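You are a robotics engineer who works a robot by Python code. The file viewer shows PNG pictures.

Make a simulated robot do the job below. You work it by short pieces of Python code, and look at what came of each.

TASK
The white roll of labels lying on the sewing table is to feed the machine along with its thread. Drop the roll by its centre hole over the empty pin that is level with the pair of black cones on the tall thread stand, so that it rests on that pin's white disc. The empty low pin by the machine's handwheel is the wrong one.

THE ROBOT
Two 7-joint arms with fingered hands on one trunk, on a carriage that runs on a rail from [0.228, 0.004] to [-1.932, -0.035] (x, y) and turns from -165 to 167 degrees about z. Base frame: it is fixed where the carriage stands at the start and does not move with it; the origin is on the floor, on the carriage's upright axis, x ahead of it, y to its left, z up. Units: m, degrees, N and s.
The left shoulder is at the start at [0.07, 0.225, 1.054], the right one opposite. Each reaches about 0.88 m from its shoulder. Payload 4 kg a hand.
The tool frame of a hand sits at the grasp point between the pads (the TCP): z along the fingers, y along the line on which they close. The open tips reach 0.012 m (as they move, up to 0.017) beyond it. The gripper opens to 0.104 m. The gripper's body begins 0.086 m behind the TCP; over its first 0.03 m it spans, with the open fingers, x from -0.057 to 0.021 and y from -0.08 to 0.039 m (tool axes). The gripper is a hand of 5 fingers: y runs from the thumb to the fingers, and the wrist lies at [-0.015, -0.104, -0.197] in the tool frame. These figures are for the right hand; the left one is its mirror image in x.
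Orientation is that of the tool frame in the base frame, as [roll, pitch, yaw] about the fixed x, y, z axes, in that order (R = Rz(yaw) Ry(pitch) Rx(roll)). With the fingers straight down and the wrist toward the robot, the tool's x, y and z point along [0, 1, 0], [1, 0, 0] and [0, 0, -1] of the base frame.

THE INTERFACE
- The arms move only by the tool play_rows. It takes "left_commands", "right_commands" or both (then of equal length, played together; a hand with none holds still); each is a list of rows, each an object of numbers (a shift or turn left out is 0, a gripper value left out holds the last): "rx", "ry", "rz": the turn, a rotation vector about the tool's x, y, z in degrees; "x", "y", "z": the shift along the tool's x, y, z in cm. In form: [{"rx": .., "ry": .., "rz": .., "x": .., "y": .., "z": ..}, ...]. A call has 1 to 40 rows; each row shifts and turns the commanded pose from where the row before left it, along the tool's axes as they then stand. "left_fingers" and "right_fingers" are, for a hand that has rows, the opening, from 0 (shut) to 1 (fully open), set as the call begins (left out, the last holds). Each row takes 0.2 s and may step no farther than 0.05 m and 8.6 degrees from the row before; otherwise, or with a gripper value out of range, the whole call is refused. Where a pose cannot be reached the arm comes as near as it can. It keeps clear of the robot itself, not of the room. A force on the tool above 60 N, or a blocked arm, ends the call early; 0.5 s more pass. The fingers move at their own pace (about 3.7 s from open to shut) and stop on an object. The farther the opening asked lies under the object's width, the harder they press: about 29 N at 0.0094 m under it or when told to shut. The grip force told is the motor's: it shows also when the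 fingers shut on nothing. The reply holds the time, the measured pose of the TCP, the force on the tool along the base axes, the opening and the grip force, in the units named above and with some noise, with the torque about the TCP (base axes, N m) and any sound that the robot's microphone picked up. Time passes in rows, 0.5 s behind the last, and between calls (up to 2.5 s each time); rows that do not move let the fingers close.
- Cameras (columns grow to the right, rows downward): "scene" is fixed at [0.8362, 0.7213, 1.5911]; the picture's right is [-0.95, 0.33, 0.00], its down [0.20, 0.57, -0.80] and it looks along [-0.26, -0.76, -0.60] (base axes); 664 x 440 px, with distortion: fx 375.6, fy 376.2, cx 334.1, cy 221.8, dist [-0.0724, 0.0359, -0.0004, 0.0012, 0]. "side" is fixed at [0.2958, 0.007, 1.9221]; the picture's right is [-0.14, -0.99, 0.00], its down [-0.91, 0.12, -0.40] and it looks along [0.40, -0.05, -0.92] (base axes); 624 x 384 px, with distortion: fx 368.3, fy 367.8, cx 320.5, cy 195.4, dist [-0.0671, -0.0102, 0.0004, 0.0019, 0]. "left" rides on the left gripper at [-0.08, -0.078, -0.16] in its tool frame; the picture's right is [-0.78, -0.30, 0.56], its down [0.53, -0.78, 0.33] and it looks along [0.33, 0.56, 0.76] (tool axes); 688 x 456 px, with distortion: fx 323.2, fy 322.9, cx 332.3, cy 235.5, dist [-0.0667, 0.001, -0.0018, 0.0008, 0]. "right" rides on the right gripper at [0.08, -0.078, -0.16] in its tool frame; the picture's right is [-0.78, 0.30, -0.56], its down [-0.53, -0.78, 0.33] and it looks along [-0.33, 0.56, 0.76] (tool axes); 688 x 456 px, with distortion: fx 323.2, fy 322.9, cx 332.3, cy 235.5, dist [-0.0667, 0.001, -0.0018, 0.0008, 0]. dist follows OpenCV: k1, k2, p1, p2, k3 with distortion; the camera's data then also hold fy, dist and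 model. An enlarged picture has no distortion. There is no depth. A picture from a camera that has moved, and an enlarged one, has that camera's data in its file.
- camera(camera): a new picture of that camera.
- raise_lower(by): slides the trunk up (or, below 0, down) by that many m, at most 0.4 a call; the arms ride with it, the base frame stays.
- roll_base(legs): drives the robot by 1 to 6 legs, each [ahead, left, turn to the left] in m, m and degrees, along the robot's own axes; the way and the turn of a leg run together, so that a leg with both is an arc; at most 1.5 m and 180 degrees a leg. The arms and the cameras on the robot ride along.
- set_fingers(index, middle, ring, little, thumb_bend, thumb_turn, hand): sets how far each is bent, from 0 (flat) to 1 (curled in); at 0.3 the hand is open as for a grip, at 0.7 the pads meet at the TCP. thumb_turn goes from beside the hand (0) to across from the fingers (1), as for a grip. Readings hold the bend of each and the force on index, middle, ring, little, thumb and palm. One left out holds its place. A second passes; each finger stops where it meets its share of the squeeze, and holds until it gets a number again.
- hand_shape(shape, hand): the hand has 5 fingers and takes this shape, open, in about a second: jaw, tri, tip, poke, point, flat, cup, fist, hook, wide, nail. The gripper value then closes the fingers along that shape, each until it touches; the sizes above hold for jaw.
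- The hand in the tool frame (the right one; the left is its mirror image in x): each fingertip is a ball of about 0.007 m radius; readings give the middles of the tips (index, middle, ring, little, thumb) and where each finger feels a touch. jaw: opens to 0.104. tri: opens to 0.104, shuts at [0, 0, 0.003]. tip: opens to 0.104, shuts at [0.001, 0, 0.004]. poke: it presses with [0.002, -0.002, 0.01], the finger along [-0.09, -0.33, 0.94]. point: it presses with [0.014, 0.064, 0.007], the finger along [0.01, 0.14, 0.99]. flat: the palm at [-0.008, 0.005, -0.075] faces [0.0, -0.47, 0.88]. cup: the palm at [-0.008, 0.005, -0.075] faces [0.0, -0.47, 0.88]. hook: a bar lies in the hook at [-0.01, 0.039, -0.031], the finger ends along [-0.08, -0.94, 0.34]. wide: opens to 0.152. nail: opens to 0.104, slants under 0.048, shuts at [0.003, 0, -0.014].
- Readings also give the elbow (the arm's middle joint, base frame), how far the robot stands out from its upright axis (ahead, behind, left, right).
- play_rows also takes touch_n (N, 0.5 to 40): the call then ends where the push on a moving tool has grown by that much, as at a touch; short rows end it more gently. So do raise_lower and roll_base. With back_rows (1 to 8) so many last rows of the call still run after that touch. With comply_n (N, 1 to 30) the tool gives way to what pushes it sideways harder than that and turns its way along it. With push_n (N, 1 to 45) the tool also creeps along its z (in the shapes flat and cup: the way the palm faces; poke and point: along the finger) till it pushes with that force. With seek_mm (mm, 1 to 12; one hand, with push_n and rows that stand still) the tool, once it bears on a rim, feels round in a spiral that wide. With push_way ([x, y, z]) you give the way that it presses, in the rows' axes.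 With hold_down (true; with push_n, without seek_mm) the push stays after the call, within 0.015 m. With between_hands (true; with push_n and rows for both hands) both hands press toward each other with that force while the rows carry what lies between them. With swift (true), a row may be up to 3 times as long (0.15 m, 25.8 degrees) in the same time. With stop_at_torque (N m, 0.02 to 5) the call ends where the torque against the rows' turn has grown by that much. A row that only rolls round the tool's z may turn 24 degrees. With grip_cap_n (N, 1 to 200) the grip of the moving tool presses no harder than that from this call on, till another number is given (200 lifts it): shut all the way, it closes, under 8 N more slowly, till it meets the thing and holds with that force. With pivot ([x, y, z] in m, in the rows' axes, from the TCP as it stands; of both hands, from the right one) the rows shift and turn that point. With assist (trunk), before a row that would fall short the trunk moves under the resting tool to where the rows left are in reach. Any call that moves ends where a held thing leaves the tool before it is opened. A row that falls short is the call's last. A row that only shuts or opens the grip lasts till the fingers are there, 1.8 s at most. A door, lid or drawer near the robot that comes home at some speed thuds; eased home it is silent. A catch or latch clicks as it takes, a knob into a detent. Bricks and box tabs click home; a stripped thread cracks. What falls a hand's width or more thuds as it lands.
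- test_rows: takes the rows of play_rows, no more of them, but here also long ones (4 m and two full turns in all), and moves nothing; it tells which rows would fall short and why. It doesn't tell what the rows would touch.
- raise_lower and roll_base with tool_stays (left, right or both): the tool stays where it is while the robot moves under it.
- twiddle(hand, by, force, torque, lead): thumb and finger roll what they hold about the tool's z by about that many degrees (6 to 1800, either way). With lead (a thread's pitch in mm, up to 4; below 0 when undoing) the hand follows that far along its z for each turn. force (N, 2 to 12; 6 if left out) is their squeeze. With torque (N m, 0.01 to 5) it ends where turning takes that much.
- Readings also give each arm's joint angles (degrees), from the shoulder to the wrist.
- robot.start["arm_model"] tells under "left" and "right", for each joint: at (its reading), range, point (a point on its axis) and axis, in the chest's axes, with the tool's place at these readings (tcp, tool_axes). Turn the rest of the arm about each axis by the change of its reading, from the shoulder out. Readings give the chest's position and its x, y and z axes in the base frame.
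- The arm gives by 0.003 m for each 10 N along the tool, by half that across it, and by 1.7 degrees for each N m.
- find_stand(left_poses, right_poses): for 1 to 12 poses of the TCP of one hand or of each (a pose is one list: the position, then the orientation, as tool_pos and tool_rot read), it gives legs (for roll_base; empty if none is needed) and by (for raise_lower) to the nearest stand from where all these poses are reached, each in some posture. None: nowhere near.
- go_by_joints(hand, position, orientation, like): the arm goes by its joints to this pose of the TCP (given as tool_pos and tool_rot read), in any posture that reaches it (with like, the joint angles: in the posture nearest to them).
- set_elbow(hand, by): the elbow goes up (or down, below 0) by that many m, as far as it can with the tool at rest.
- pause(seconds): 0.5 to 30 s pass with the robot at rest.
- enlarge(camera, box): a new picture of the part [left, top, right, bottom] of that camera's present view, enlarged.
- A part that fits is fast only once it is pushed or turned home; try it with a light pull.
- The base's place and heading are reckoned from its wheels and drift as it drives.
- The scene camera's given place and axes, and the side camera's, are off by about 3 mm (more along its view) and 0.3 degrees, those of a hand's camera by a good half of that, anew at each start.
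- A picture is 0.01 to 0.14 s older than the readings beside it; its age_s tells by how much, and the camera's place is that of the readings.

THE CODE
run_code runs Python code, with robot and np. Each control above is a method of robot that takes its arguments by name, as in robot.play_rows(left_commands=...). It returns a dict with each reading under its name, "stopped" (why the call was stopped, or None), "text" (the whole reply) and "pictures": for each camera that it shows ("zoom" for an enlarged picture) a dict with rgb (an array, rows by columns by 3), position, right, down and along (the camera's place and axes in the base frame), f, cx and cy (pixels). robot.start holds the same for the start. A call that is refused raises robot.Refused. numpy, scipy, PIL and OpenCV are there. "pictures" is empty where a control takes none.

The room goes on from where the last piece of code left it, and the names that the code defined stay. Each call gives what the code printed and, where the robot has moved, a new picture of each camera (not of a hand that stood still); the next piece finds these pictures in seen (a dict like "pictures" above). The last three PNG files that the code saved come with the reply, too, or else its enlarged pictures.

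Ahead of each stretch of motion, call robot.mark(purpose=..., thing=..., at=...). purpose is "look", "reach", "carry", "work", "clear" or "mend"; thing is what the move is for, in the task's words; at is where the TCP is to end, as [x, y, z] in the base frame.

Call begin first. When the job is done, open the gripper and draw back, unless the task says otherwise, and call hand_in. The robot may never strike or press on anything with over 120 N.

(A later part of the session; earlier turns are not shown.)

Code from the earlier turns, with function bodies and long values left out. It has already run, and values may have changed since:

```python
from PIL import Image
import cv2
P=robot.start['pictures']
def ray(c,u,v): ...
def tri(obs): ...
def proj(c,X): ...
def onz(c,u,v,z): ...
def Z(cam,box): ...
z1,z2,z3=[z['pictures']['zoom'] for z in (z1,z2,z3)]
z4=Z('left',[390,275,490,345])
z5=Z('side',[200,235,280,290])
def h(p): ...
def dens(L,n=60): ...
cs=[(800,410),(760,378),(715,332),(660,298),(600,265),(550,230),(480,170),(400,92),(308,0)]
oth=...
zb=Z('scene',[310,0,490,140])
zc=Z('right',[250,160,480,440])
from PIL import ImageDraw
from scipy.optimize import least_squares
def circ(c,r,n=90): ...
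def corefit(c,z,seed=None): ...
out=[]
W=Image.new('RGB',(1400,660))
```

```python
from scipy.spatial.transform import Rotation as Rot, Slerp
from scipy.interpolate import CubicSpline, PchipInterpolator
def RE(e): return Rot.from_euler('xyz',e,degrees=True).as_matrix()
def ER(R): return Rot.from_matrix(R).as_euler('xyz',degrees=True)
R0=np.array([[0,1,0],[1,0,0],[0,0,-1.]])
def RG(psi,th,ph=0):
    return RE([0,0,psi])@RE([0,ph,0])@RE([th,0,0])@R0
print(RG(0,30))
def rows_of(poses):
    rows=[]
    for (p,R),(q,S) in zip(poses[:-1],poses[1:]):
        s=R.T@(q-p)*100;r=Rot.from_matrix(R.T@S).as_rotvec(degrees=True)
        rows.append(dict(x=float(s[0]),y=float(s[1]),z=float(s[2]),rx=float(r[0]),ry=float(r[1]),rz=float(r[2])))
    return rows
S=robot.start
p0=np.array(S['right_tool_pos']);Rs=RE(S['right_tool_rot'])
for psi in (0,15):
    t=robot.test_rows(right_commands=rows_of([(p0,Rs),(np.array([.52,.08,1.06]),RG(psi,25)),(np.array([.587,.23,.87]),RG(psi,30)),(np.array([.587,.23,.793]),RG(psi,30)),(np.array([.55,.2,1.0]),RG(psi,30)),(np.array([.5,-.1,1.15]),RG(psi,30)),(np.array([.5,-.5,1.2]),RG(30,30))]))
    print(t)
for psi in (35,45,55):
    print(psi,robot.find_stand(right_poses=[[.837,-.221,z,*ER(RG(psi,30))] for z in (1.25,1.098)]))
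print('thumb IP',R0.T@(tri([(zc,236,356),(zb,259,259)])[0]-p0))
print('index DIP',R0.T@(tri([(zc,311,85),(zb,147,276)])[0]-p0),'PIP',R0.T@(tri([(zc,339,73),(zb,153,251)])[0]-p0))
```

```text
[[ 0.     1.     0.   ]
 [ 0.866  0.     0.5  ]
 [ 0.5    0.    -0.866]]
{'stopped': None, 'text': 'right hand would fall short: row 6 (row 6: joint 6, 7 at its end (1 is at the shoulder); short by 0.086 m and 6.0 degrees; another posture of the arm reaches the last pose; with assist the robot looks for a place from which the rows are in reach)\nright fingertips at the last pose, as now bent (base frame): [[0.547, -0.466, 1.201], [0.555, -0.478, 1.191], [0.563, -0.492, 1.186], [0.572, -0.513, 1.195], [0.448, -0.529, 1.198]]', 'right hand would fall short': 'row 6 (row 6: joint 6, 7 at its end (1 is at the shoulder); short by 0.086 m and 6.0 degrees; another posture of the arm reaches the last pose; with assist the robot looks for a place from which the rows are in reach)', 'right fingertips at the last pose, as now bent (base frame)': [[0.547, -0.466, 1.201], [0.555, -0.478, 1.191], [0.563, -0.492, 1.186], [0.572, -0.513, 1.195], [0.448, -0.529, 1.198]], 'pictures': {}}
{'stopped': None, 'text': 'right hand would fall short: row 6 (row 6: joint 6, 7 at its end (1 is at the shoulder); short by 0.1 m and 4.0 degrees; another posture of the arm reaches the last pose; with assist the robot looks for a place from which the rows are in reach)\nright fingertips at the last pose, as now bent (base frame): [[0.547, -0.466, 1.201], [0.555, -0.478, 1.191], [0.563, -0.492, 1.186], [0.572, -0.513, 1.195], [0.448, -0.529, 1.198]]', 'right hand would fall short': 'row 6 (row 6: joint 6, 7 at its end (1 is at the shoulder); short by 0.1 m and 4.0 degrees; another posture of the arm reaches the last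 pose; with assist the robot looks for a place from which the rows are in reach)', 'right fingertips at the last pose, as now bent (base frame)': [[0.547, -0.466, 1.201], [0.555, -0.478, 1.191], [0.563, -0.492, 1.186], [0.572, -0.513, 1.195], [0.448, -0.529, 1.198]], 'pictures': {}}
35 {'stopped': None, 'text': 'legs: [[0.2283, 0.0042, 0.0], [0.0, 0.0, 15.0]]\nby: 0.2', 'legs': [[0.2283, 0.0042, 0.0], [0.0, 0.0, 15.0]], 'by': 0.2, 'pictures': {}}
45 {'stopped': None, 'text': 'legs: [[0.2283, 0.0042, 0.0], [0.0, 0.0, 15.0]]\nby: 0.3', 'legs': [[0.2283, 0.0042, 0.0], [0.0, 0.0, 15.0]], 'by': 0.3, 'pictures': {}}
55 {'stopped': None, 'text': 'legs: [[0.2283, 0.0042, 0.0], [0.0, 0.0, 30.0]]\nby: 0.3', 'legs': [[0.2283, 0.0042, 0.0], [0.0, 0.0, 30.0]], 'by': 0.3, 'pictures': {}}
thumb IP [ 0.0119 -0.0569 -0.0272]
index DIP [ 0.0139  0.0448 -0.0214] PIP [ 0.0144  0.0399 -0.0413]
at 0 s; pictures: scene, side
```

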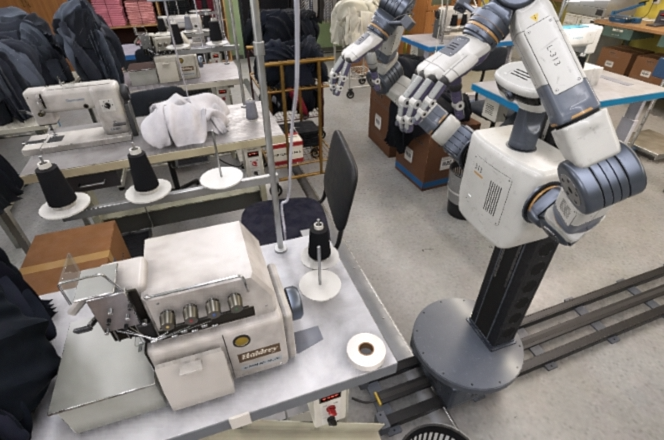

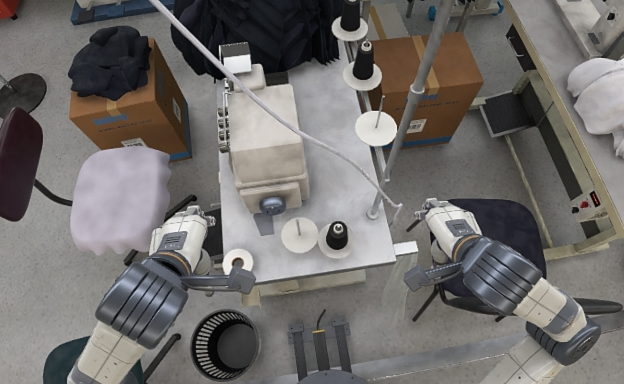

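```python
AM=S['arm_model']
def rod(a,t):
    K=np.array([[0,-a[2],a[1]],[a[2],0,-a[0]],[-a[1],a[0],0]]);return np.eye(3)+np.sin(t)*K+(1-np.cos(t))*K@K
MD={k:dict(at=np.array(m['at']),pt=np.array(m['point']),ax=np.array(m['axis'])/np.linalg.norm(m['axis'],axis=1)[:,None],tcp=np.array(m['tcp']),R=np.array(m['tool_axes']).T,rng=np.array(m['range'])) for k,m in AM.items()}
def fk(hd,q,base=(0,0,0,1.0535)):
    m=MD[hd];R=RE([0,0,base[2]]);t=np.array([base[0],base[1],base[3]]);pts=[];axs=[]
    for i in range(7):
        pts.append(R@m['pt'][i]+t);axs.append(R@m['ax'][i])
        Ri=rod(m['ax'][i],np.radians(q[i]-m['at'][i]))
        t=t+R@(m['pt'][i]-Ri@m['pt'][i]);R=R@Ri
    return R@m['tcp']+t,R@m['R'],np.array(pts),np.array(axs)
def ik(hd,q,p,R,base,it=60):
    q=np.array(q,float);m=MD[hd]
    for _ in range(it):
        a,B,pts,axs=fk(hd,q,base)
        e=np.r_[p-a,.3*Rot.from_matrix(R@B.T).as_rotvec()]
        if np.linalg.norm(e)<2e-4:break
        J=np.vstack([np.cross(axs,a-pts).T,.3*axs.T]);w=np.ones(7)
        for k in range(3):
            Jw=J*w;dq=np.degrees(Jw.T@np.linalg.solve(Jw@Jw.T+1e-4*np.eye(6),e))
            bad=((q>=m['rng'][:,1]-.01)&(dq>0))|((q<=m['rng'][:,0]+.01)&(dq<0))
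            if not bad.any():break
            w[bad]=0
        dq*=min(1,15/max(abs(dq).max(),1e-9));q=np.clip(q+dq,m['rng'][:,0],m['rng'][:,1])
    return q,np.linalg.norm(e),pts
def line(L,n=20):
    L=np.array(L,float);return np.vstack([np.linspace(L[i],L[i+1],n) for i in range(len(L)-1)])
CAB=line([[.675,-.25,.75],[.675,-.285,.9],[.667,-.197,1.06],[.667,-.127,1.2],[.665,-.065,1.29],[.665,-.007,1.36],[.669,.033,1.415],[.67,.075,1.495],[.67,.115,1.565],[.67,.157,1.62],[.67,.3,1.85]])
POLE=line([[.697,-.221,.78],[.697,-.221,1.8]],100)
def clear(p,R,pts,hd='right'):
    sx=1 if hd=='right' else -1
    T=lambda v:p+R@np.array([sx*v[0],v[1],v[2]])
    parts={'upper':(line([pts[1],pts[3]]),.06),'fore':(line([pts[3],pts[5]]),.055),'hand':(line([pts[5],T([-.015,.02,-.07])]),.045),'cam':(line([T([.085,-.086,-.172]),T([0,-.07,-.16])]),.028),'fing':(line([T([.006,.06,0]),T([-.03,.085,-.012]),T([-.043,.08,-.03])]),.012),'thumb':(line([T([0,-.065,0]),T([0,-.045,-.09])]),.014)}
    o={}
    for nm,O,r in(('pole',POLE,.014),('cab',CAB,.005)):
        d={k:np.linalg.norm(A[:,None]-O[None],axis=2).min()-r-ra for k,(A,ra) in parts.items()}
        k=min(d,key=d.get);o[nm]=(k,round(float(d[k]),3))
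    return o
rng=np.random.default_rng(0)
def sols(hd,p,R,base,n=40):
    out=[]
    for _ in range(n):
        q,e,pts=ik(hd,rng.uniform(*MD[hd]['rng'].T),p,R,base)
        if e<1e-3: out.append((q,pts))
    return out
for base in ((.22,0,15,1.25),(.22,0,10,1.2)):
  for psi in (30,45):
    p=np.array([.837,-.221,1.245]);R=RG(psi,30)
    print(base,psi)
    for q,pts in sorted(sols('right',p,R,base,30),key=lambda s:s[1][3][2])[::2]: print('  ',q.round(),pts[3].round(2),clear(p,R,pts))
zd=Z('scene',[320,40,400,105])
```

```text
(0.22, 0, 15, 1.25) 30
   [  60.   48.   -1.   85.  -98.  109. -165.] [ 0.61 -0.39  1.15] {'pole': ('cam', 0.048), 'cab': ('upper', 0.152)}
   [  61.   56.  -12.   85.   91. -101.   16.] [ 0.59 -0.42  1.17] {'pole': ('cam', 0.048), 'cab': ('thumb', 0.156)}
   [  68.   65.  -28.   85.  -79.   91. -165.] [ 0.57 -0.46  1.21] {'pole': ('cam', 0.048), 'cab': ('thumb', 0.156)}
   [-64. 105.  85.  85. 123. -72.   7.] [ 0.53 -0.49  1.3 ] {'pole': ('cam', 0.048), 'cab': ('thumb', 0.156)}
   [-22. 117.  23.  85. -30.  59. 172.] [ 0.5  -0.47  1.39] {'pole': ('cam', 0.048), 'cab': ('thumb', 0.156)}
   [-21. 118.  22.  85. -29.  58. 171.] [ 0.5  -0.47  1.4 ] {'pole': ('cam', 0.048), 'cab': ('thumb', 0.156)}
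   [-17. 125.  10.  85. 164. -55. -18.] [ 0.49 -0.45  1.43] {'pole': ('cam', 0.048), 'cab': ('thumb', 0.156)}
   [136.  -1. 121.  85.  81.  93. 107.] [ 0.59 -0.15  1.49] {'pole': ('fore', -0.04), 'cab': ('upper', 0.14)}
   [ -17.  142.  -10.   85. -164.  -55.  -40.] [ 0.5  -0.38  1.5 ] {'pole': ('cam', 0.048), 'cab': ('thumb', 0.156)}
   [ -17.  143.  -11.   85. -162.  -56.  -41.] [ 0.5  -0.37  1.5 ] {'pole': ('cam', 0.048), 'cab': ('thumb', 0.156)}
   [143.   4. 130.  85.  72.  84. 109.] [ 0.56 -0.18  1.51] {'pole': ('fore', -0.018), 'cab': ('thumb', 0.156)}
(0.22, 0, 15, 1.25) 45
   [  66.   46.   -5.   75.   86. -115.    1.] [ 0.63 -0.37  1.17] {'pole': ('cam', 0.07), 'cab': ('upper', 0.141)}
   [101.  68. -77.  75. 125. -85.  -7.] [ 0.56 -0.46  1.28] {'pole': ('cam', 0.07), 'cab': ('thumb', 0.172)}
   [ 130.   67. -120.   75.  142.  -77.  -15.] [ 0.54 -0.46  1.34] {'pole': ('cam', 0.07), 'cab': ('thumb', 0.172)}
   [ 145.   60. -146.   75.  156.  -72.  -24.] [ 0.53 -0.45  1.39] {'pole': ('cam', 0.07), 'cab': ('thumb', 0.172)}
   [-32. 122.  29.  75. -20.  71. 154.] [ 0.53 -0.44  1.4 ] {'pole': ('cam', 0.07), 'cab': ('thumb', 0.172)}
   [-30. 124.  22.  75. -15.  70. 150.] [ 0.53 -0.44  1.41] {'pole': ('cam', 0.07), 'cab': ('thumb', 0.172)}
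   [121.  -2. 106.  75.  93. 115. 100.] [ 0.63 -0.13  1.42] {'pole': ('fore', -0.056), 'cab': ('upper', 0.074)}
   [-26. 135.   4.  75.   4.  69. 138.] [ 0.53 -0.4   1.46] {'pole': ('cam', 0.07), 'cab': ('thumb', 0.172)}
   [ -26.  142.   -5.   75. -164.  -70.  -50.] [ 0.53 -0.37  1.48] {'pole': ('cam', 0.07), 'cab': ('thumb', 0.172)}
(0.22, 0, 10, 1.2) 30
   [  73.   37.   -5.   77.   75. -115.   14.] [ 0.63 -0.37  1.14] {'pole': ('cam', 0.048), 'cab': ('upper', 0.125)}
   [  75.   45.  -16.   77.  -95.  107. -164.] [ 0.61 -0.4   1.16] {'pole': ('cam', 0.048), 'cab': ('thumb', 0.156)}
   [ 80.  52. -31.  77.  96. -98.  16.] [ 0.59 -0.43  1.18] {'pole': ('cam', 0.048), 'cab': ('thumb', 0.156)}
   [ 112.   63.  -85.   77.  -58.   79. -171.] [ 0.53 -0.47  1.27] {'pole': ('cam', 0.048), 'cab': ('thumb', 0.156)}
   [-66. 117.  92.  77. 123. -78.   8.] [ 0.53 -0.47  1.27] {'pole': ('cam', 0.048), 'cab': ('thumb', 0.156)}
   [ 116.   63.  -90.   77.  -56.   77. -172.] [ 0.53 -0.47  1.27] {'pole': ('cam', 0.048), 'cab': ('thumb', 0.156)}
   [ 145.   57. -138.   77.  149.  -65.   -5.] [ 0.5  -0.46  1.35] {'pole': ('cam', 0.048), 'cab': ('thumb', 0.156)}
   [ 120.  -10.   97.   77.  -75. -115.  -63.] [ 0.61 -0.12  1.37] {'pole': ('fore', -0.062), 'cab': ('upper', 0.041)}
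   [ 149.   54. -144.   77.  -26.   64.  172.] [ 0.5  -0.45  1.37] {'pole': ('cam', 0.048), 'cab': ('thumb', 0.156)}
   [129.  -8. 111.  77.  92. 105. 115.] [ 0.59 -0.13  1.41] {'pole': ('fore', -0.046), 'cab': ('upper', 0.086)}
   [ -22.  147.   -1.   77. -164.  -62.  -35.] [ 0.49 -0.37  1.46] {'pole': ('cam', 0.048), 'cab': ('thumb', 0.156)}
   [-22. 147.  -1.  77.  16.  62. 145.] [ 0.49 -0.37  1.46] {'pole': ('cam', 0.048), 'cab': ('thumb', 0.156)}
   [150.   9. 147.  77.  58.  78. 122.] [ 0.52 -0.24  1.48] {'pole': ('fore', 0.022), 'cab': ('thumb', 0.156)}
(0.22, 0, 10, 1.2) 45
   [  80.   40.  -16.   65.   87. -115.    1.] [ 0.63 -0.37  1.17] {'pole': ('cam', 0.07), 'cab': ('upper', 0.141)}
   [  81.   43.  -23.   65.   93. -111.    1.] [ 0.62 -0.39  1.18] {'pole': ('cam', 0.07), 'cab': ('upper', 0.158)}
   [ 98.  55. -61.  65. 117. -95.  -3.] [ 0.58 -0.44  1.24] {'pole': ('cam', 0.07), 'cab': ('thumb', 0.172)}
   [ 122.   56. -105.   65.  140.  -83.  -13.] [ 0.55 -0.45  1.3 ] {'pole': ('cam', 0.07), 'cab': ('thumb', 0.172)}
   [-39. 131.  38.  65. 164. -77. -25.] [ 0.53 -0.43  1.37] {'pole': ('cam', 0.07), 'cab': ('thumb', 0.172)}
   [ 125.   -4.  109.   65.  -87. -115.  -70.] [ 0.61 -0.16  1.39] {'pole': ('fore', -0.053), 'cab': ('upper', 0.08)}
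   [131.  -1. 121.  65.  83. 108. 110.] [ 0.59 -0.17  1.41] {'pole': ('fore', -0.038), 'cab': ('upper', 0.115)}
   [142.  10. 147.  65.  57.  92. 116.] [ 0.55 -0.24  1.45] {'pole': ('fore', 0.01), 'cab': ('thumb', 0.172)}
at 0 s; pictures: 017_zoom.png
```

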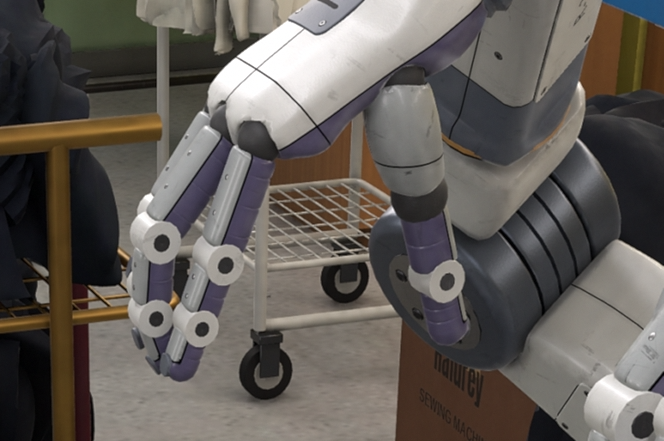

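```python
tips=np.array(S['right_fingertips'])
ze=Z('right',[325,175,425,260])
def mark(c,X,name,s=2,col='red'):
    im=Image.fromarray(c['rgb']).resize((c['rgb'].shape[1]*s,c['rgb'].shape[0]*s),Image.LANCZOS);d=ImageDraw.Draw(im)
    for p in (proj(c,X)+.5)*s-.5: d.ellipse([p[0]-2,p[1]-2,p[0]+2,p[1]+2],fill=col)
    im.save(name)
mark(zd,p0+tips@Rs.T,'a.png');mark(ze,p0+tips@Rs.T,'b.png');mark(zc,p0+tips@Rs.T,'c.png')
def onx(c,u,v,x):
    p,d=ray(c,u,v);p=Rs.T@(p-p0);d=Rs.T@d;return p+d*(x-p[0])/d[0]
for n,u,v,x in (('iPIP',225,265,.016),('iDIP',201,328,.015),('iTip',180,362,.006),('iMCP',255,140,.01),('mPIP',160,243,-.002),('mDIP',157,318,-.002),('tIP',447,282,.01),('tTip',447,325,0),('tMCP',418,200,0),('tCMC',405,80,0),('palm',330,148,.015)):
    print(n,onx(zd,u,v,x))
```

```text
iPIP [ 0.016   0.0379 -0.042 ]
iDIP [ 0.015   0.0472 -0.0187]
iTip [ 0.006   0.0526 -0.0034]
iMCP [ 0.01    0.0242 -0.085 ]
mPIP [-0.002   0.0582 -0.0474]
mDIP [-0.002   0.0595 -0.019 ]
tIP [ 0.01   -0.0597 -0.0246]
tTip [ 0.     -0.0658 -0.0041]
tMCP [ 0.     -0.0495 -0.0546]
tCMC [ 0.     -0.041  -0.0995]
palm [ 0.015  -0.0045 -0.081 ]
at 0 s; pictures: a.png, b.png, c.png
```

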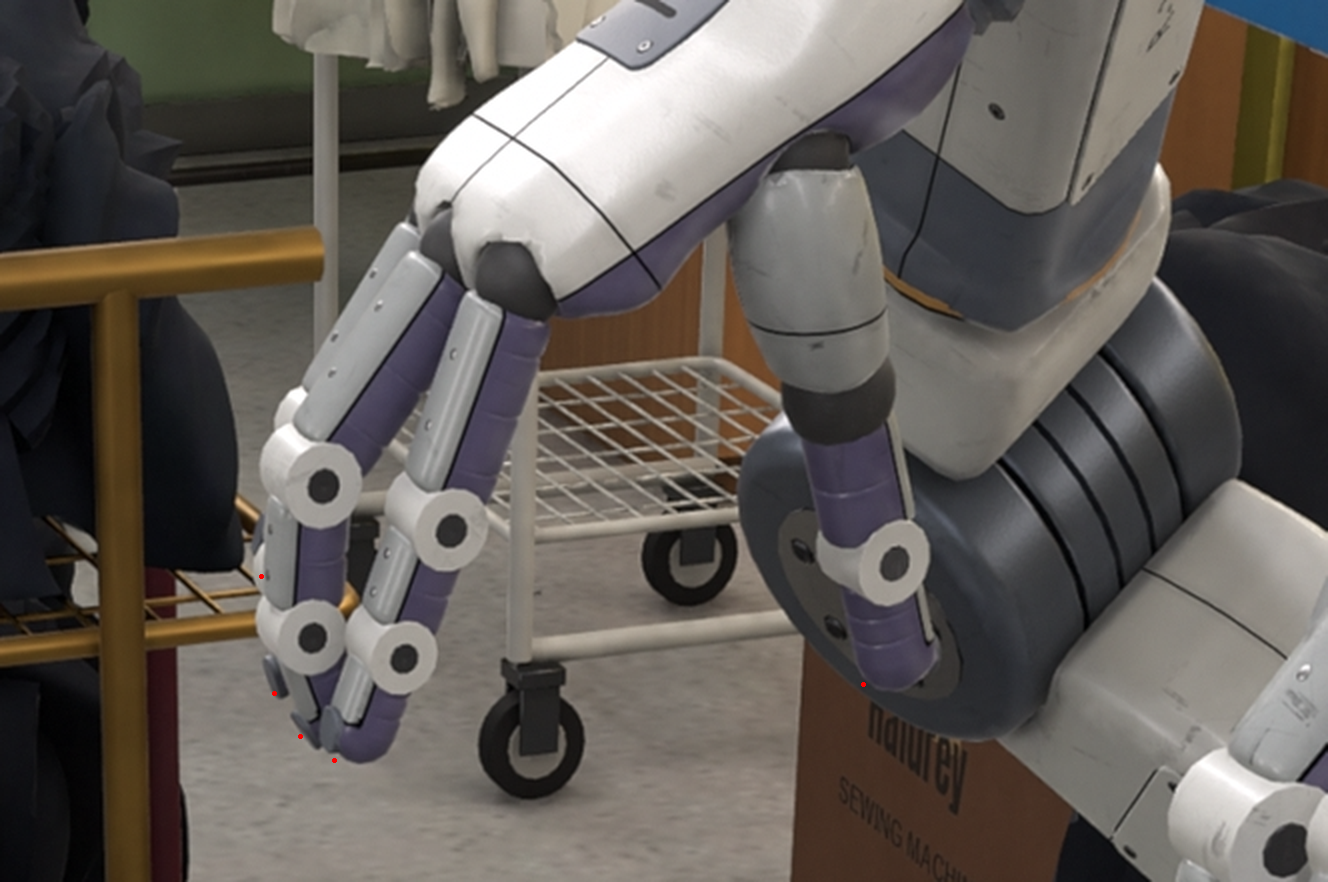

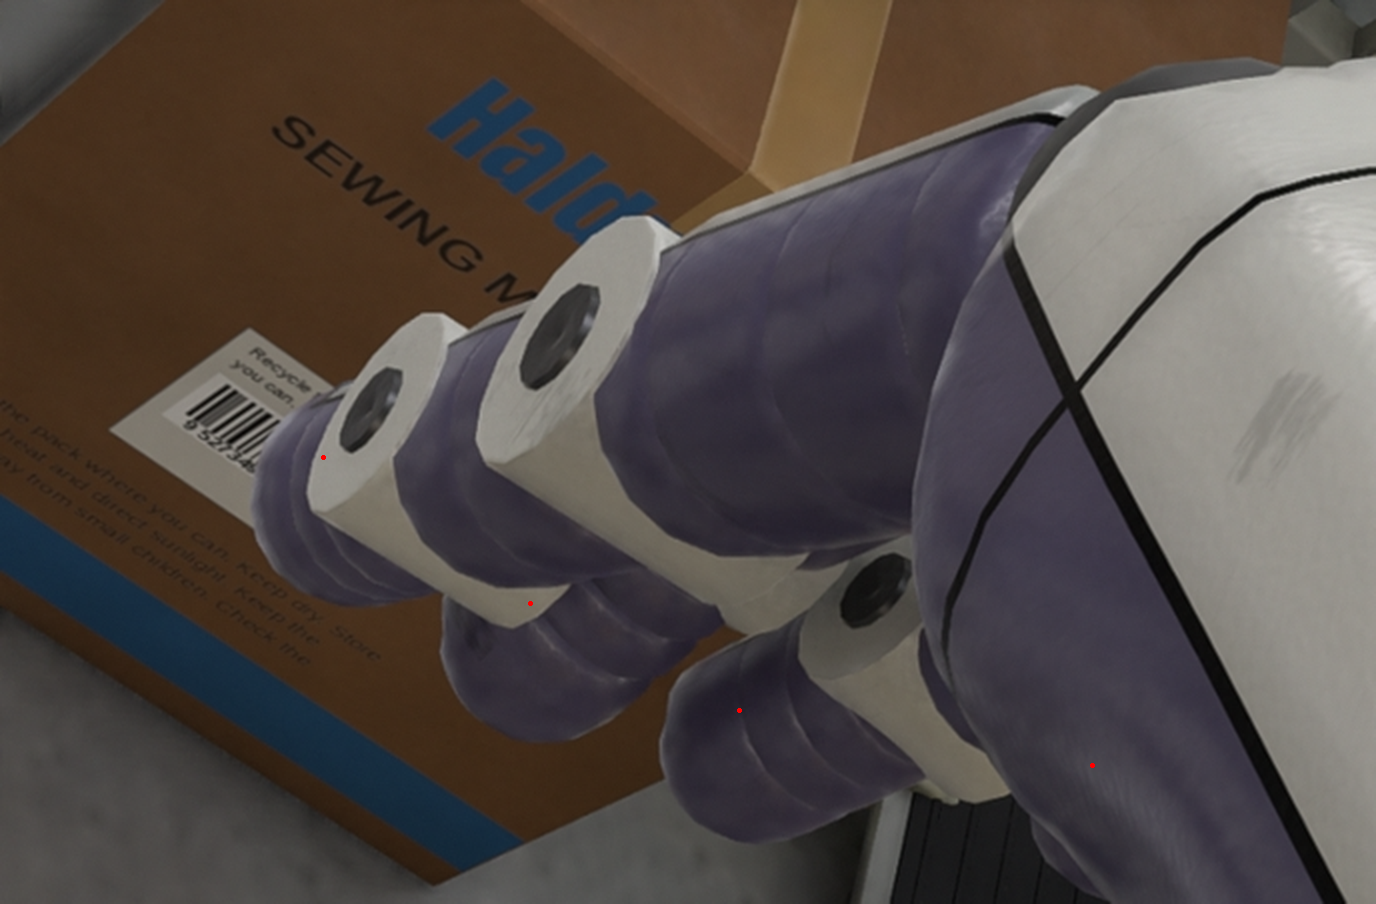

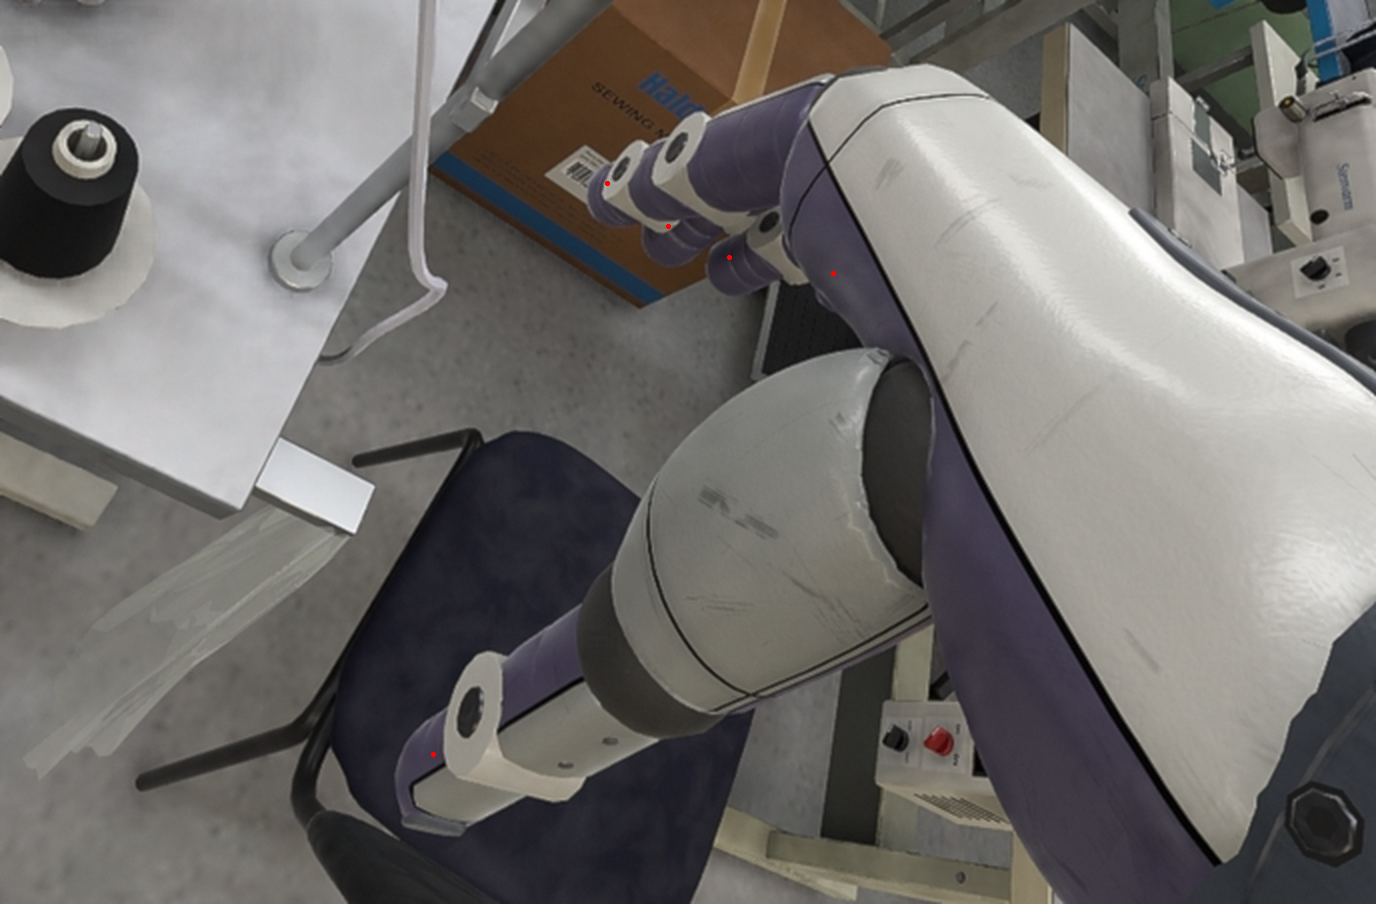

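```python
B0=(0,0,0,1.0535)
q0=np.array(S['right_joint angles']);qL=np.array(S['left_joint angles'])
pL,RL,ptsL,_=fk('left',qL,B0)
LEFT=np.vstack([line([ptsL[3],ptsL[5],pL+RL@[0,.06,0]]),line([ptsL[5],pL+RL@[0,-.06,0]]),line([ptsL[5],pL+RL@[-.085,-.086,-.17]])])
for psi in (-15,0,15):
    print('psi',psi)
    p=np.array([.575,.21,.90]);R=RG(psi,30)
    for q,pts in sorted(sols('right',p,R,B0,30),key=lambda s:s[1][3][2]):
        if q[5]<0: print('  ',q.round(),pts[3].round(2))
print('left hand at the pin')
Mx=np.diag([-1,1,1.]);My=np.diag([1,-1,1.])
for base in ((.228,0,-30,1.15),(.228,0,-45,1.15),(.228,0,-45,1.25)):
  for psi in (35,50):
    p=np.array([.837,-.221,1.245]);R=My@RG(psi,30)@Mx
    print(base,psi)
    for q,pts in sorted(sols('left',p,R,base,20),key=lambda s:s[1][3][2])[:3]: print('  ',q.round(),pts[3].round(2),clear(p,R,pts,'left'))
```

```text
psi -15
   [ 49. -23. -41.  84.  -5. -94.  73.] [ 0.31 -0.08  0.86]
   [ 90.  -3. -88.  84.  46. -76. 117.] [ 0.41 -0.19  1.05]
   [ 134.  -23. -139.   84.   89.  -28.  141.] [ 0.3  -0.08  1.26]
psi 0
   [ 50. -18. -39.  85.  10. -88.  61.] [ 0.33 -0.11  0.86]
   [ 67.  -5. -60.  85.  31. -80.  82.] [ 0.38 -0.18  0.93]
   [ 71.  -2. -66.  85.  36. -77.  86.] [ 0.39 -0.19  0.95]
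   [ 102.    1. -102.   85.   61.  -53.  110.] [ 0.4  -0.21  1.12]
   [ 111.   -2. -113.   85.   67.  -44.  116.] [ 0.39 -0.19  1.17]
   [ 125.  -11. -132.   85.   79.  -26.  125.] [ 0.35 -0.14  1.23]
psi 15
   [ 48. -23. -27.  81.  14. -87.  38.] [ 0.31 -0.08  0.86]
   [ 48. -23. -27.  81.  14. -87.  38.] [ 0.31 -0.08  0.86]
   [ 48. -23. -27.  81.  14. -87.  38.] [ 0.31 -0.08  0.86]
   [  99.    4. -100.   81.   71.  -43.   86.] [ 0.41 -0.23  1.1 ]
   [ 131.  -17. -146.   81.  163.   -5.   40.] [ 0.32 -0.11  1.25]
left hand at the pin
(0.228, 0, -30, 1.15) 35
   [  82.   10.  -12.   78.   45. -110.   37.] [0.72 0.04 1.12] {'pole': ('cam', 0.055), 'cab': ('fore', 0.055)}
   [  84.   16.  -21.   78.   55. -105.   42.] [0.73 0.07 1.13] {'pole': ('cam', 0.055), 'cab': ('fore', 0.061)}
   [ 88.  23. -32.  78.  66. -98.  46.] [0.74 0.11 1.15] {'pole': ('cam', 0.055), 'cab': ('fore', 0.066)}
(0.228, 0, -30, 1.15) 50
   [  87.   17.  -22.   68. -114.  103. -153.] [0.73 0.08 1.15] {'pole': ('cam', 0.078), 'cab': ('fore', 0.081)}
   [  98.   30.  -53.   68.  -88.   86. -150.] [0.74 0.15 1.2 ] {'pole': ('cam', 0.078), 'cab': ('fore', 0.088)}
   [119.  36. -93.  68. 122. -67.  25.] [0.71 0.19 1.29] {'pole': ('cam', 0.078), 'cab': ('fore', 0.072)}
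(0.228, 0, -45, 1.15) 35
   [  84.   46.  -29.   91.   73. -101.   52.] [0.78 0.11 1.14] {'pole': ('cam', 0.055), 'cab': ('fore', 0.079)}
   [  85.   47.  -32.   91. -106.  100. -127.] [0.78 0.11 1.15] {'pole': ('cam', 0.055), 'cab': ('fore', 0.08)}
   [ 91.  53. -43.  91.  81. -93.  54.] [0.78 0.14 1.17] {'pole': ('cam', 0.055), 'cab': ('fore', 0.079)}
(0.228, 0, -45, 1.15) 50
   [  79.   31.   -8.   82.   63. -115.   32.] [0.76 0.03 1.12] {'pole': ('cam', 0.078), 'cab': ('fore', 0.094)}
   [  85.   44.  -28.   82.   81. -101.   37.] [0.78 0.1  1.15] {'pole': ('cam', 0.078), 'cab': ('fore', 0.104)}
   [ 88.  48. -34.  82.  85. -97.  37.] [0.78 0.11 1.16] {'pole': ('cam', 0.078), 'cab': ('fore', 0.105)}
(0.228, 0, -45, 1.25) 35
   [  59.   29.   -1.  102.   50. -112.   41.] [0.74 0.04 1.12] {'pole': ('cam', 0.055), 'cab': ('fore', 0.064)}
   [  71.   57.  -34.  102. -105.   85. -125.] [0.77 0.17 1.2 ] {'pole': ('cam', 0.055), 'cab': ('fore', 0.077)}
   [ 105.   67.  -82.  102.  -90.   66. -122.] [0.75 0.22 1.29] {'pole': ('cam', 0.055), 'cab': ('fore', 0.07)}
(0.228, 0, -45, 1.25) 50
   [  62.   38.   -9.   93. -111.  103. -147.] [0.76 0.08 1.14] {'pole': ('cam', 0.078), 'cab': ('fore', 0.095)}
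   [  62.   39.   -9.   93.   69. -103.   33.] [0.76 0.08 1.14] {'pole': ('cam', 0.078), 'cab': ('fore', 0.096)}
   [ 117.   65.  -99.   93.  -69.   60. -147.] [0.75 0.22 1.32] {'pole': ('cam', 0.078), 'cab': ('fore', 0.089)}
at 0 s; pictures: none, as the robot has not moved
```

```python
def manifold(p,R,base,seed=(80,52,-31,77,-84,98,-160)):
    # sweep the self-motion without joint 6/7 limits
    m=MD['right'];old=m['rng'].copy();m['rng'][5]=[-150,150];m['rng'][6]=[-260,260];out=[]
    q,e,pts=ik('right',seed,p,R,base)
    if e<1e-3:
        for sg in (1,-1):
            qq=q.copy();prev=None
            for i in range(25):
                a,B,pts,axs=fk('right',qq,base);J=np.vstack([np.cross(axs,a-pts).T,axs.T]);n=np.linalg.svd(J)[2][-1]
                if prev is None:n*=sg*np.sign(n[2])
                elif n@prev<0:n=-n
                prev=n;qq,e,pts=ik('right',qq+6*n,p,R,base,10)
                if e>1e-3:break
                out.append((qq.copy(),pts,np.minimum(qq-old[:,0],old[:,1]-qq).min()))
    m['rng'][:]=old
    return out
for turn in (12,20,28):
  for hz in (1.0535,1.13,1.2,1.28):
    for psi in (15,22,30):
        s=f'{turn} {hz} psi {psi}: '
        for z in (1.245,1.098):
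            p=np.array([.837,-.221,z]);R=RG(psi,30);M=manifold(p,R,(.225,.004,turn,hz))
            if not M: s+=' none |';continue
            b=max(M,key=lambda x:x[2]);ok=[x[1][3][2] for x in M if x[2]>0]
            s+=f" marg {b[2]:.0f} el {b[1][3].round(2)} n{len(ok)} {clear(p,R,b[1])['pole']} {clear(p,R,b[1])['cab'][1]} |"
        print(s)
zf=Z('side',[395,235,485,300]);zg=Z('scene',[360,0,430,50])
```

```text
12 1.0535 psi 15:  marg 21 el [ 0.57 -0.43  1.17] n28 ('cam', 0.027) 0.141 | marg 24 el [ 0.56 -0.46  1.04] n33 ('cam', 0.027) 0.101 |
12 1.0535 psi 22:  marg 14 el [ 0.58 -0.41  1.16] n23 ('cam', 0.036) 0.148 | marg 17 el [ 0.58 -0.44  1.02] n32 ('cam', 0.036) 0.106 |
12 1.0535 psi 30:  marg 6 el [ 0.61 -0.39  1.16] n14 ('cam', 0.048) 0.14 | marg 9 el [ 0.61 -0.41  1.01] n20 ('cam', 0.048) 0.107 |
12 1.13 psi 15:  marg 24 el [ 0.56 -0.46  1.18] n30 ('cam', 0.027) 0.141 | marg 22 el [ 0.54 -0.47  1.07] n36 ('cam', 0.027) 0.101 |
12 1.13 psi 22:  marg 17 el [ 0.58 -0.44  1.17] n28 ('cam', 0.036) 0.148 | marg 14 el [ 0.56 -0.45  1.04] n35 ('cam', 0.036) 0.106 |
12 1.13 psi 30:  marg 9 el [ 0.61 -0.41  1.16] n18 ('cam', 0.048) 0.156 | marg 6 el [ 0.58 -0.42  1.04] n19 ('cam', 0.048) 0.113 |
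12 1.2 psi 15:  marg 24 el [ 0.56 -0.46  1.18] n33 ('cam', 0.027) 0.141 | marg 19 el [ 0.51 -0.48  1.11] n40 ('cam', 0.027) 0.101 |
12 1.2 psi 22:  marg 17 el [ 0.58 -0.44  1.17] n32 ('cam', 0.036) 0.148 | marg 11 el [ 0.53 -0.46  1.09] n35 ('cam', 0.036) 0.106 |
12 1.2 psi 30:  marg 9 el [ 0.61 -0.41  1.16] n20 ('cam', 0.048) 0.156 | marg 2 el [ 0.55 -0.44  1.08] n11 ('cam', 0.048) 0.113 |
12 1.28 psi 15:  marg 22 el [ 0.54 -0.47  1.21] n36 ('cam', 0.027) 0.141 | marg 15 el [ 0.49 -0.49  1.18] n41 ('cam', 0.027) 0.101 |
12 1.28 psi 22:  marg 14 el [ 0.56 -0.45  1.19] n35 ('cam', 0.036) 0.148 | marg 6 el [ 0.5  -0.47  1.15] n24 ('cam', 0.036) 0.106 |
12 1.28 psi 30:  marg 6 el [ 0.58 -0.42  1.18] n19 ('cam', 0.048) 0.156 | marg -4 el [ 0.52 -0.45  1.13] n0 ('cam', 0.048) 0.113 |
20 1.0535 psi 15:  marg 21 el [ 0.57 -0.44  1.17] n24 ('cam', 0.027) 0.141 | marg 24 el [ 0.56 -0.47  1.04] n34 ('cam', 0.027) 0.101 |
20 1.0535 psi 22:  marg 15 el [ 0.59 -0.42  1.16] n25 ('cam', 0.036) 0.148 | marg 18 el [ 0.58 -0.45  1.03] n33 ('cam', 0.036) 0.106 |
20 1.0535 psi 30:  marg 8 el [ 0.61 -0.4   1.16] n18 ('cam', 0.048) 0.137 | marg 10 el [ 0.61 -0.42  1.01] n28 ('cam', 0.048) 0.107 |
20 1.13 psi 15:  marg 24 el [ 0.56 -0.46  1.18] n28 ('cam', 0.027) 0.141 | marg 23 el [ 0.55 -0.45  1.04] n41 ('cam', 0.027) 0.101 |
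20 1.13 psi 22:  marg 18 el [ 0.59 -0.44  1.16] n29 ('cam', 0.036) 0.148 | marg 15 el [ 0.58 -0.43  1.03] n38 ('cam', 0.036) 0.106 |
20 1.13 psi 30:  marg 11 el [ 0.61 -0.42  1.16] n23 ('cam', 0.048) 0.154 | marg 7 el [ 0.59 -0.42  1.02] n24 ('cam', 0.048) 0.113 |
20 1.2 psi 15:  marg 24 el [ 0.56 -0.47  1.19] n33 ('cam', 0.027) 0.141 | marg 16 el [ 0.49 -0.5   1.19] n31 ('cam', 0.027) 0.101 |
20 1.2 psi 22:  marg 18 el [ 0.58 -0.45  1.17] n33 ('cam', 0.036) 0.148 | marg 5 el [ 0.5 -0.5  1.2] n28 ('cam', 0.036) 0.106 |
20 1.2 psi 30:  marg 10 el [ 0.61 -0.42  1.16] n28 ('cam', 0.048) 0.156 | marg 3 el [ 0.56 -0.42  1.06] n11 ('cam', 0.048) 0.113 |
20 1.28 psi 15:  marg 22 el [ 0.55 -0.46  1.2 ] n42 ('cam', 0.027) 0.141 | marg 12 el [ 0.48 -0.5   1.26] n28 ('cam', 0.027) 0.101 |
20 1.28 psi 22:  marg 15 el [ 0.57 -0.44  1.18] n38 ('cam', 0.036) 0.148 | marg -1 el [ 0.49 -0.5   1.27] n0 ('cam', 0.036) 0.106 |
20 1.28 psi 30:  marg 7 el [ 0.59 -0.42  1.17] n23 ('cam', 0.048) 0.156 | marg -4 el [ 0.53 -0.43  1.11] n0 ('cam', 0.048) 0.113 |
28 1.0535 psi 15:  marg 15 el [ 0.59 -0.42  1.15] n24 ('cam', 0.027) 0.138 | marg 23 el [ 0.55 -0.46  1.05] n34 ('cam', 0.027) 0.101 |
28 1.0535 psi 22:  marg 15 el [ 0.59 -0.42  1.16] n22 ('cam', 0.036) 0.138 | marg 15 el [ 0.56 -0.46  1.05] n31 ('cam', 0.036) 0.106 |
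28 1.0535 psi 30:  marg 9 el [ 0.61 -0.4   1.15] n20 ('cam', 0.048) 0.122 | marg 6 el [ 0.57 -0.46  1.06] n30 ('cam', 0.048) 0.113 |
28 1.13 psi 15:  marg 21 el [ 0.58 -0.45  1.17] n29 ('cam', 0.027) 0.141 | marg 20 el [ 0.53 -0.47  1.08] n29 ('cam', 0.027) 0.101 |
28 1.13 psi 22:  marg 18 el [ 0.59 -0.44  1.16] n28 ('cam', 0.036) 0.148 | marg 13 el [ 0.54 -0.47  1.08] n25 ('cam', 0.036) 0.106 |
28 1.13 psi 30:  marg 11 el [ 0.61 -0.42  1.16] n26 ('cam', 0.048) 0.139 | marg 3 el [ 0.55 -0.46  1.09] n13 ('cam', 0.048) 0.113 |
28 1.2 psi 15:  marg 23 el [ 0.55 -0.46  1.19] n34 ('cam', 0.027) 0.141 | marg 17 el [ 0.51 -0.47  1.11] n25 ('cam', 0.027) 0.101 |
28 1.2 psi 22:  marg 15 el [ 0.56 -0.46  1.2 ] n31 ('cam', 0.036) 0.148 | marg 9 el [ 0.52 -0.46  1.1 ] n19 ('cam', 0.036) 0.106 |
28 1.2 psi 30:  marg 6 el [ 0.57 -0.46  1.21] n30 ('cam', 0.048) 0.156 | marg -1 el [ 0.53 -0.46  1.12] n0 ('cam', 0.048) 0.113 |
28 1.28 psi 15:  marg 20 el [ 0.53 -0.47  1.22] n29 ('cam', 0.027) 0.141 | marg 12 el [ 0.48 -0.46  1.15] n21 ('cam', 0.027) 0.101 |
28 1.28 psi 22:  marg 12 el [ 0.54 -0.46  1.22] n25 ('cam', 0.036) 0.148 | marg 3 el [ 0.5  -0.46  1.16] n7 ('cam', 0.036) 0.106 |
28 1.28 psi 30:  marg 3 el [ 0.55 -0.46  1.24] n12 ('cam', 0.048) 0.156 | marg -7 el [ 0.51 -0.47  1.18] n0 ('cam', 0.048) 0.113 |
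at 0 s; pictures: 019_zoom.png, 020_zoom.png
```

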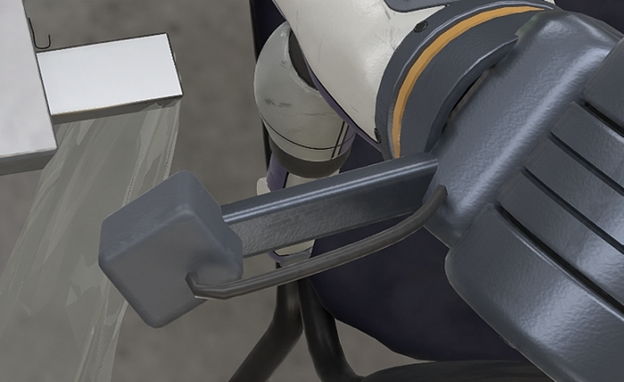

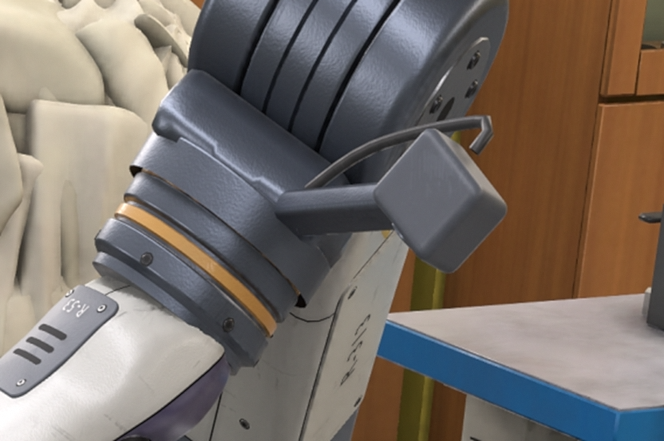

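```python
print('chair top',tri([(P['scene'],337,130),(P['side'],621,307)]))
def show(r,hd='right'):
    print('stopped:',r['stopped'],'t',r.get('time'))
    for k,v in r.items():
        if k in('text','pictures','stopped','time') or k.startswith('left_'):continue
        print(' ',k,v)
robot.mark(purpose='reach',thing='white roll of labels',at=[0.587,0.23,0.793])
r=robot.set_fingers(hand='right',index=.25,middle=.25,ring=.17,little=.2,thumb_bend=.25);show(r)
def spline(W,vmax=.04,wmax=6.,nmin=4):
    # W rows: x,y,z,psi,theta ; eased flowing path through them
    W=np.array(W,float);d=np.maximum(np.linalg.norm(np.diff(W[:,:3],axis=0),axis=1)/vmax,np.linalg.norm(np.diff(W[:,3:],axis=0),axis=1)/wmax)
    s=np.r_[0,np.cumsum(d)];f=PchipInterpolator(s,W);n=max(nmin,int(np.ceil(s[-1]+3)))
    w=np.minimum(1,np.minimum(np.arange(n)+.7,n-np.arange(n)-.3)/3.2);u=np.r_[0,np.cumsum(w)]/w.sum()*s[-1]
    return [(v[:3],RG(*v[3:])) for v in f(u)]
cur=(np.array(r['right_tool_pos']),RE(r['right_tool_rot']))
path=spline([[*cur[0],0,0],[.50,-.01,1.13,0,15],[.555,.18,.97,0,28],[.585,.228,.86,0,30]]);path[0]=cur
q=np.array(r['right_joint angles'])
for p,R in path:
    q,e,pts=ik('right',q,p,R,B0)
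    A=np.vstack([line([pts[3],pts[5],p]),line([pts[5],p+R@[.087,-.089,-.175]])])
    F=p+np.array(r['right_fingertips'])@R.T
    print(p.round(3),q.round(),clear(p,R,pts),'left',np.linalg.norm(A[:,None]-LEFT[None],axis=2).min().round(3),'lowpin',min(np.linalg.norm(F-[.639,.023,.974],axis=1).min(),np.linalg.norm(F-[.606,-.086,.974],axis=1).min()).round(3))
print(robot.test_rows(right_commands=rows_of(path))['text'])
```

```text
chair top (array([ 0.2784, -0.8602,  0.8813]), [0.0032, 0.0032])
stopped: None t 0.9
  right_tool_pos [0.4543, -0.2128, 1.2726]
  right_tool_rot [-179.9, 0.0, 90.0]
  right_ft_force [-0.3, -0.1, 0.2]
  right_mean force [0.01, 0.13, -0.09]
  right_wrist_torque [-0.03, 0.03, -0.04]
  right_grip_width 0.1122
  right_gripper_force 0.0
  right_shape fingers
  right_bend [0.26, 0.25, 0.17, 0.22, 0.15, 0.97]
  right_finger forces [0.0, 0.0, 0.0, 0.1, 0.1, 0.1]
  right_fingertips [[0.0076, 0.0642, 0.0007], [-0.0109, 0.0681, 0.0032], [-0.0308, 0.0778, -0.008], [-0.0465, 0.0635, -0.0228], [0.0007, -0.0629, -0.0003]]
  right_joint angles [131.2, 40.8, -67.6, 88.4, -87.3, 115.2, -131.2]
  right_elbow [0.2672, -0.4324, 1.2357]
  trunk travel left (down, up) [-0.549, 0.391]
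  robot x, y, heading [-0.0003, 0.0015, -0.1]
  stands out [0.544, 2.154, 0.447, 0.511]
  chest position [-0.0004, -0.0004, 1.0531]
  chest axes [[1.0, 0.0, 0.0], [0.0, 1.0, 0.0], [0.0, 0.0, 1.0]]
[ 0.454 -0.213  1.273] [ 131.   41.  -68.   88.  -87.  115. -131.] {'pole': ('fing', 0.133), 'cab': ('fing', 0.169)} left 0.22 lowpin 0.332
[ 0.456 -0.206  1.268] [ 131.   40.  -68.   89.  -87.  114. -130.] {'pole': ('fing', 0.131), 'cab': ('fing', 0.163)} left 0.216 lowpin 0.326
[ 0.459 -0.189  1.257] [ 129.   40.  -68.   91.  -87.  112. -126.] {'pole': ('fing', 0.127), 'cab': ('fing', 0.149)} left 0.206 lowpin 0.309
[ 0.465 -0.162  1.239] [ 127.   39.  -68.   94.  -86.  109. -121.] {'pole': ('fing', 0.124), 'cab': ('fing', 0.126)} left 0.193 lowpin 0.284
[ 0.472 -0.13   1.217] [ 125.   37.  -68.   97.  -87.  106. -116.] {'pole': ('fing', 0.126), 'cab': ('fing', 0.101)} left 0.182 lowpin 0.254
[ 0.479 -0.098  1.195] [ 122.   35.  -69.   99.  -88.  102. -111.] {'pole': ('fing', 0.132), 'cab': ('fing', 0.086)} left 0.177 lowpin 0.226
[ 0.486 -0.067  1.173] [ 120.   33.  -70.  101.  -90.   99. -106.] {'pole': ('fing', 0.142), 'cab': ('fing', 0.084)} left 0.178 lowpin 0.201
[ 0.493 -0.037  1.15 ] [ 117.   30.  -71.  102.  -93.   95. -102.] {'pole': ('fing', 0.158), 'cab': ('fing', 0.09)} left 0.162 lowpin 0.181
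[ 0.501 -0.006  1.127] [115.  27. -73. 103. -96.  92. -98.] {'pole': ('fing', 0.176), 'cab': ('fing', 0.106)} left 0.14 lowpin 0.162
[0.509 0.025 1.104] [112.  24. -74. 102. -99.  88. -94.] {'pole': ('fing', 0.198), 'cab': ('hand', 0.129)} left 0.122 lowpin 0.139
[0.517 0.057 1.082] [ 110.   21.  -76.  102. -103.   85.  -90.] {'pole': ('fing', 0.223), 'cab': ('hand', 0.151)} left 0.111 lowpin 0.114
[0.525 0.089 1.058] [ 107.   17.  -78.  100. -107.   81.  -87.] {'pole': ('fore', 0.231), 'cab': ('hand', 0.174)} left 0.11 lowpin 0.095
[0.534 0.12  1.034] [ 105.   14.  -80.   98. -111.   78.  -84.] {'pole': ('fore', 0.225), 'cab': ('fore', 0.194)} left 0.121 lowpin 0.087
[0.542 0.148 1.009] [ 102.   10.  -82.   95. -114.   74.  -82.] {'pole': ('fore', 0.22), 'cab': ('fore', 0.191)} left 0.142 lowpin 0.087
[0.551 0.172 0.982] [  99.    7.  -84.   92. -118.   71.  -80.] {'pole': ('fore', 0.217), 'cab': ('fore', 0.188)} left 0.168 lowpin 0.1
[0.56  0.191 0.952] [  96.    5.  -86.   89. -122.   68.  -79.] {'pole': ('fore', 0.215), 'cab': ('fore', 0.187)} left 0.198 lowpin 0.119
[0.57  0.207 0.919] [  93.    2.  -88.   86. -125.   65.  -78.] {'pole': ('upper', 0.213), 'cab': ('fore', 0.187)} left 0.23 lowpin 0.145
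[0.578 0.219 0.888] [  90.    0.  -90.   82. -128.   62.  -78.] {'pole': ('upper', 0.213), 'cab': ('fore', 0.19)} left 0.259 lowpin 0.17
[0.583 0.226 0.868] [  88.   -1.  -91.   80. -130.   60.  -77.] {'pole': ('upper', 0.215), 'cab': ('fore', 0.192)} left 0.279 lowpin 0.186
[0.585 0.228 0.86 ] [  87.   -2.  -92.   79. -131.   59.  -77.] {'pole': ('upper', 0.215), 'cab': ('fore', 0.193)} left 0.287 lowpin 0.193
every row is in reach
right fingertips at the last pose, as now bent (base frame): [[0.649, 0.234, 0.863], [0.653, 0.219, 0.852], [0.663, 0.197, 0.852], [0.648, 0.176, 0.857], [0.522, 0.227, 0.86]]
at 1 s; pictures: scene, right, side
```

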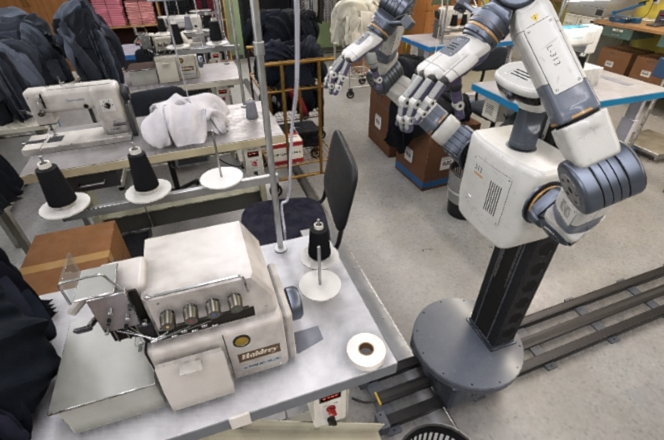

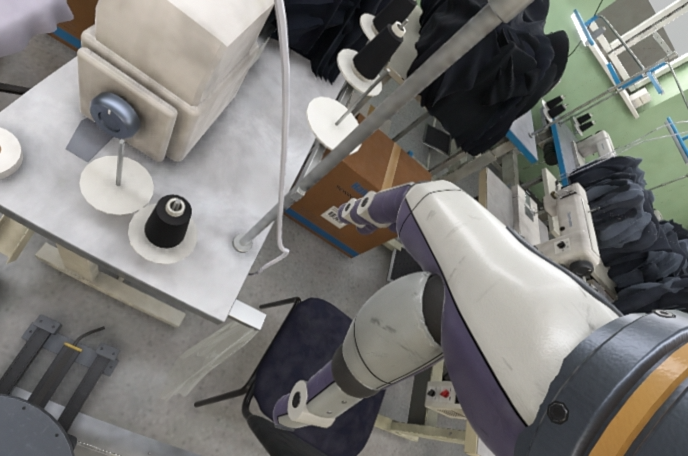

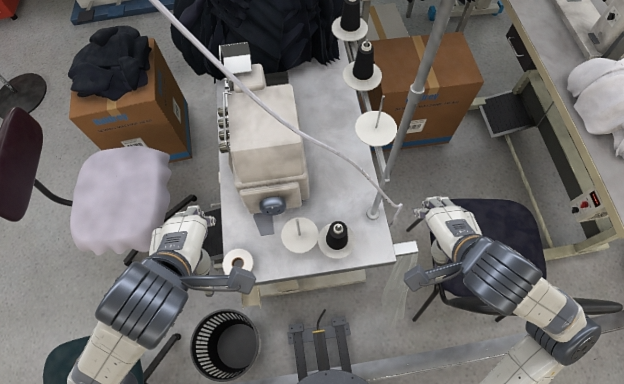

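```python
r=robot.play_rows(right_commands=rows_of(path));show(r);cur=path[-1];r_pre=r
```

```text
stopped: None t 5.2
  right_tool_pos [0.5856, 0.2283, 0.8601]
  right_tool_rot [179.8, -29.9, 90.1]
  right_ft_force [0.0, 0.3, -0.7]
  right_wrist_torque [0.0, 0.0, -0.02]
  right_grip_width 0.113
  right_gripper_force 0.0
  right_shape fingers
  right_bend [0.26, 0.25, 0.17, 0.19, 0.13, 0.98]
  right_finger forces [0.0, 0.0, 0.0, 0.1, 0.1, 0.1]
  right_fingertips [[0.007, 0.0636, 0.0], [-0.0109, 0.0681, 0.0032], [-0.0308, 0.0778, -0.008], [-0.0457, 0.0643, -0.0247], [0.0007, -0.0629, -0.0003]]
  right_joint angles [91.9, -1.9, -97.5, 79.2, -127.0, 55.1, -73.6]
  right_elbow [0.4073, -0.1956, 1.0619]
  right joints allow a turn about the tool's z of [60.0, -120.0]
  trunk travel left (down, up) [-0.549, 0.391]
  robot x, y, heading [-0.0003, 0.0015, -0.1]
  stands out [0.672, 2.154, 0.447, 0.282]
  chest position [-0.0004, -0.0005, 1.053]
  chest axes [[1.0, 0.0, 0.0], [0.0, 1.0, 0.0001], [0.0, -0.0001, 1.0]]
at 5 s; pictures: scene, right, side
```

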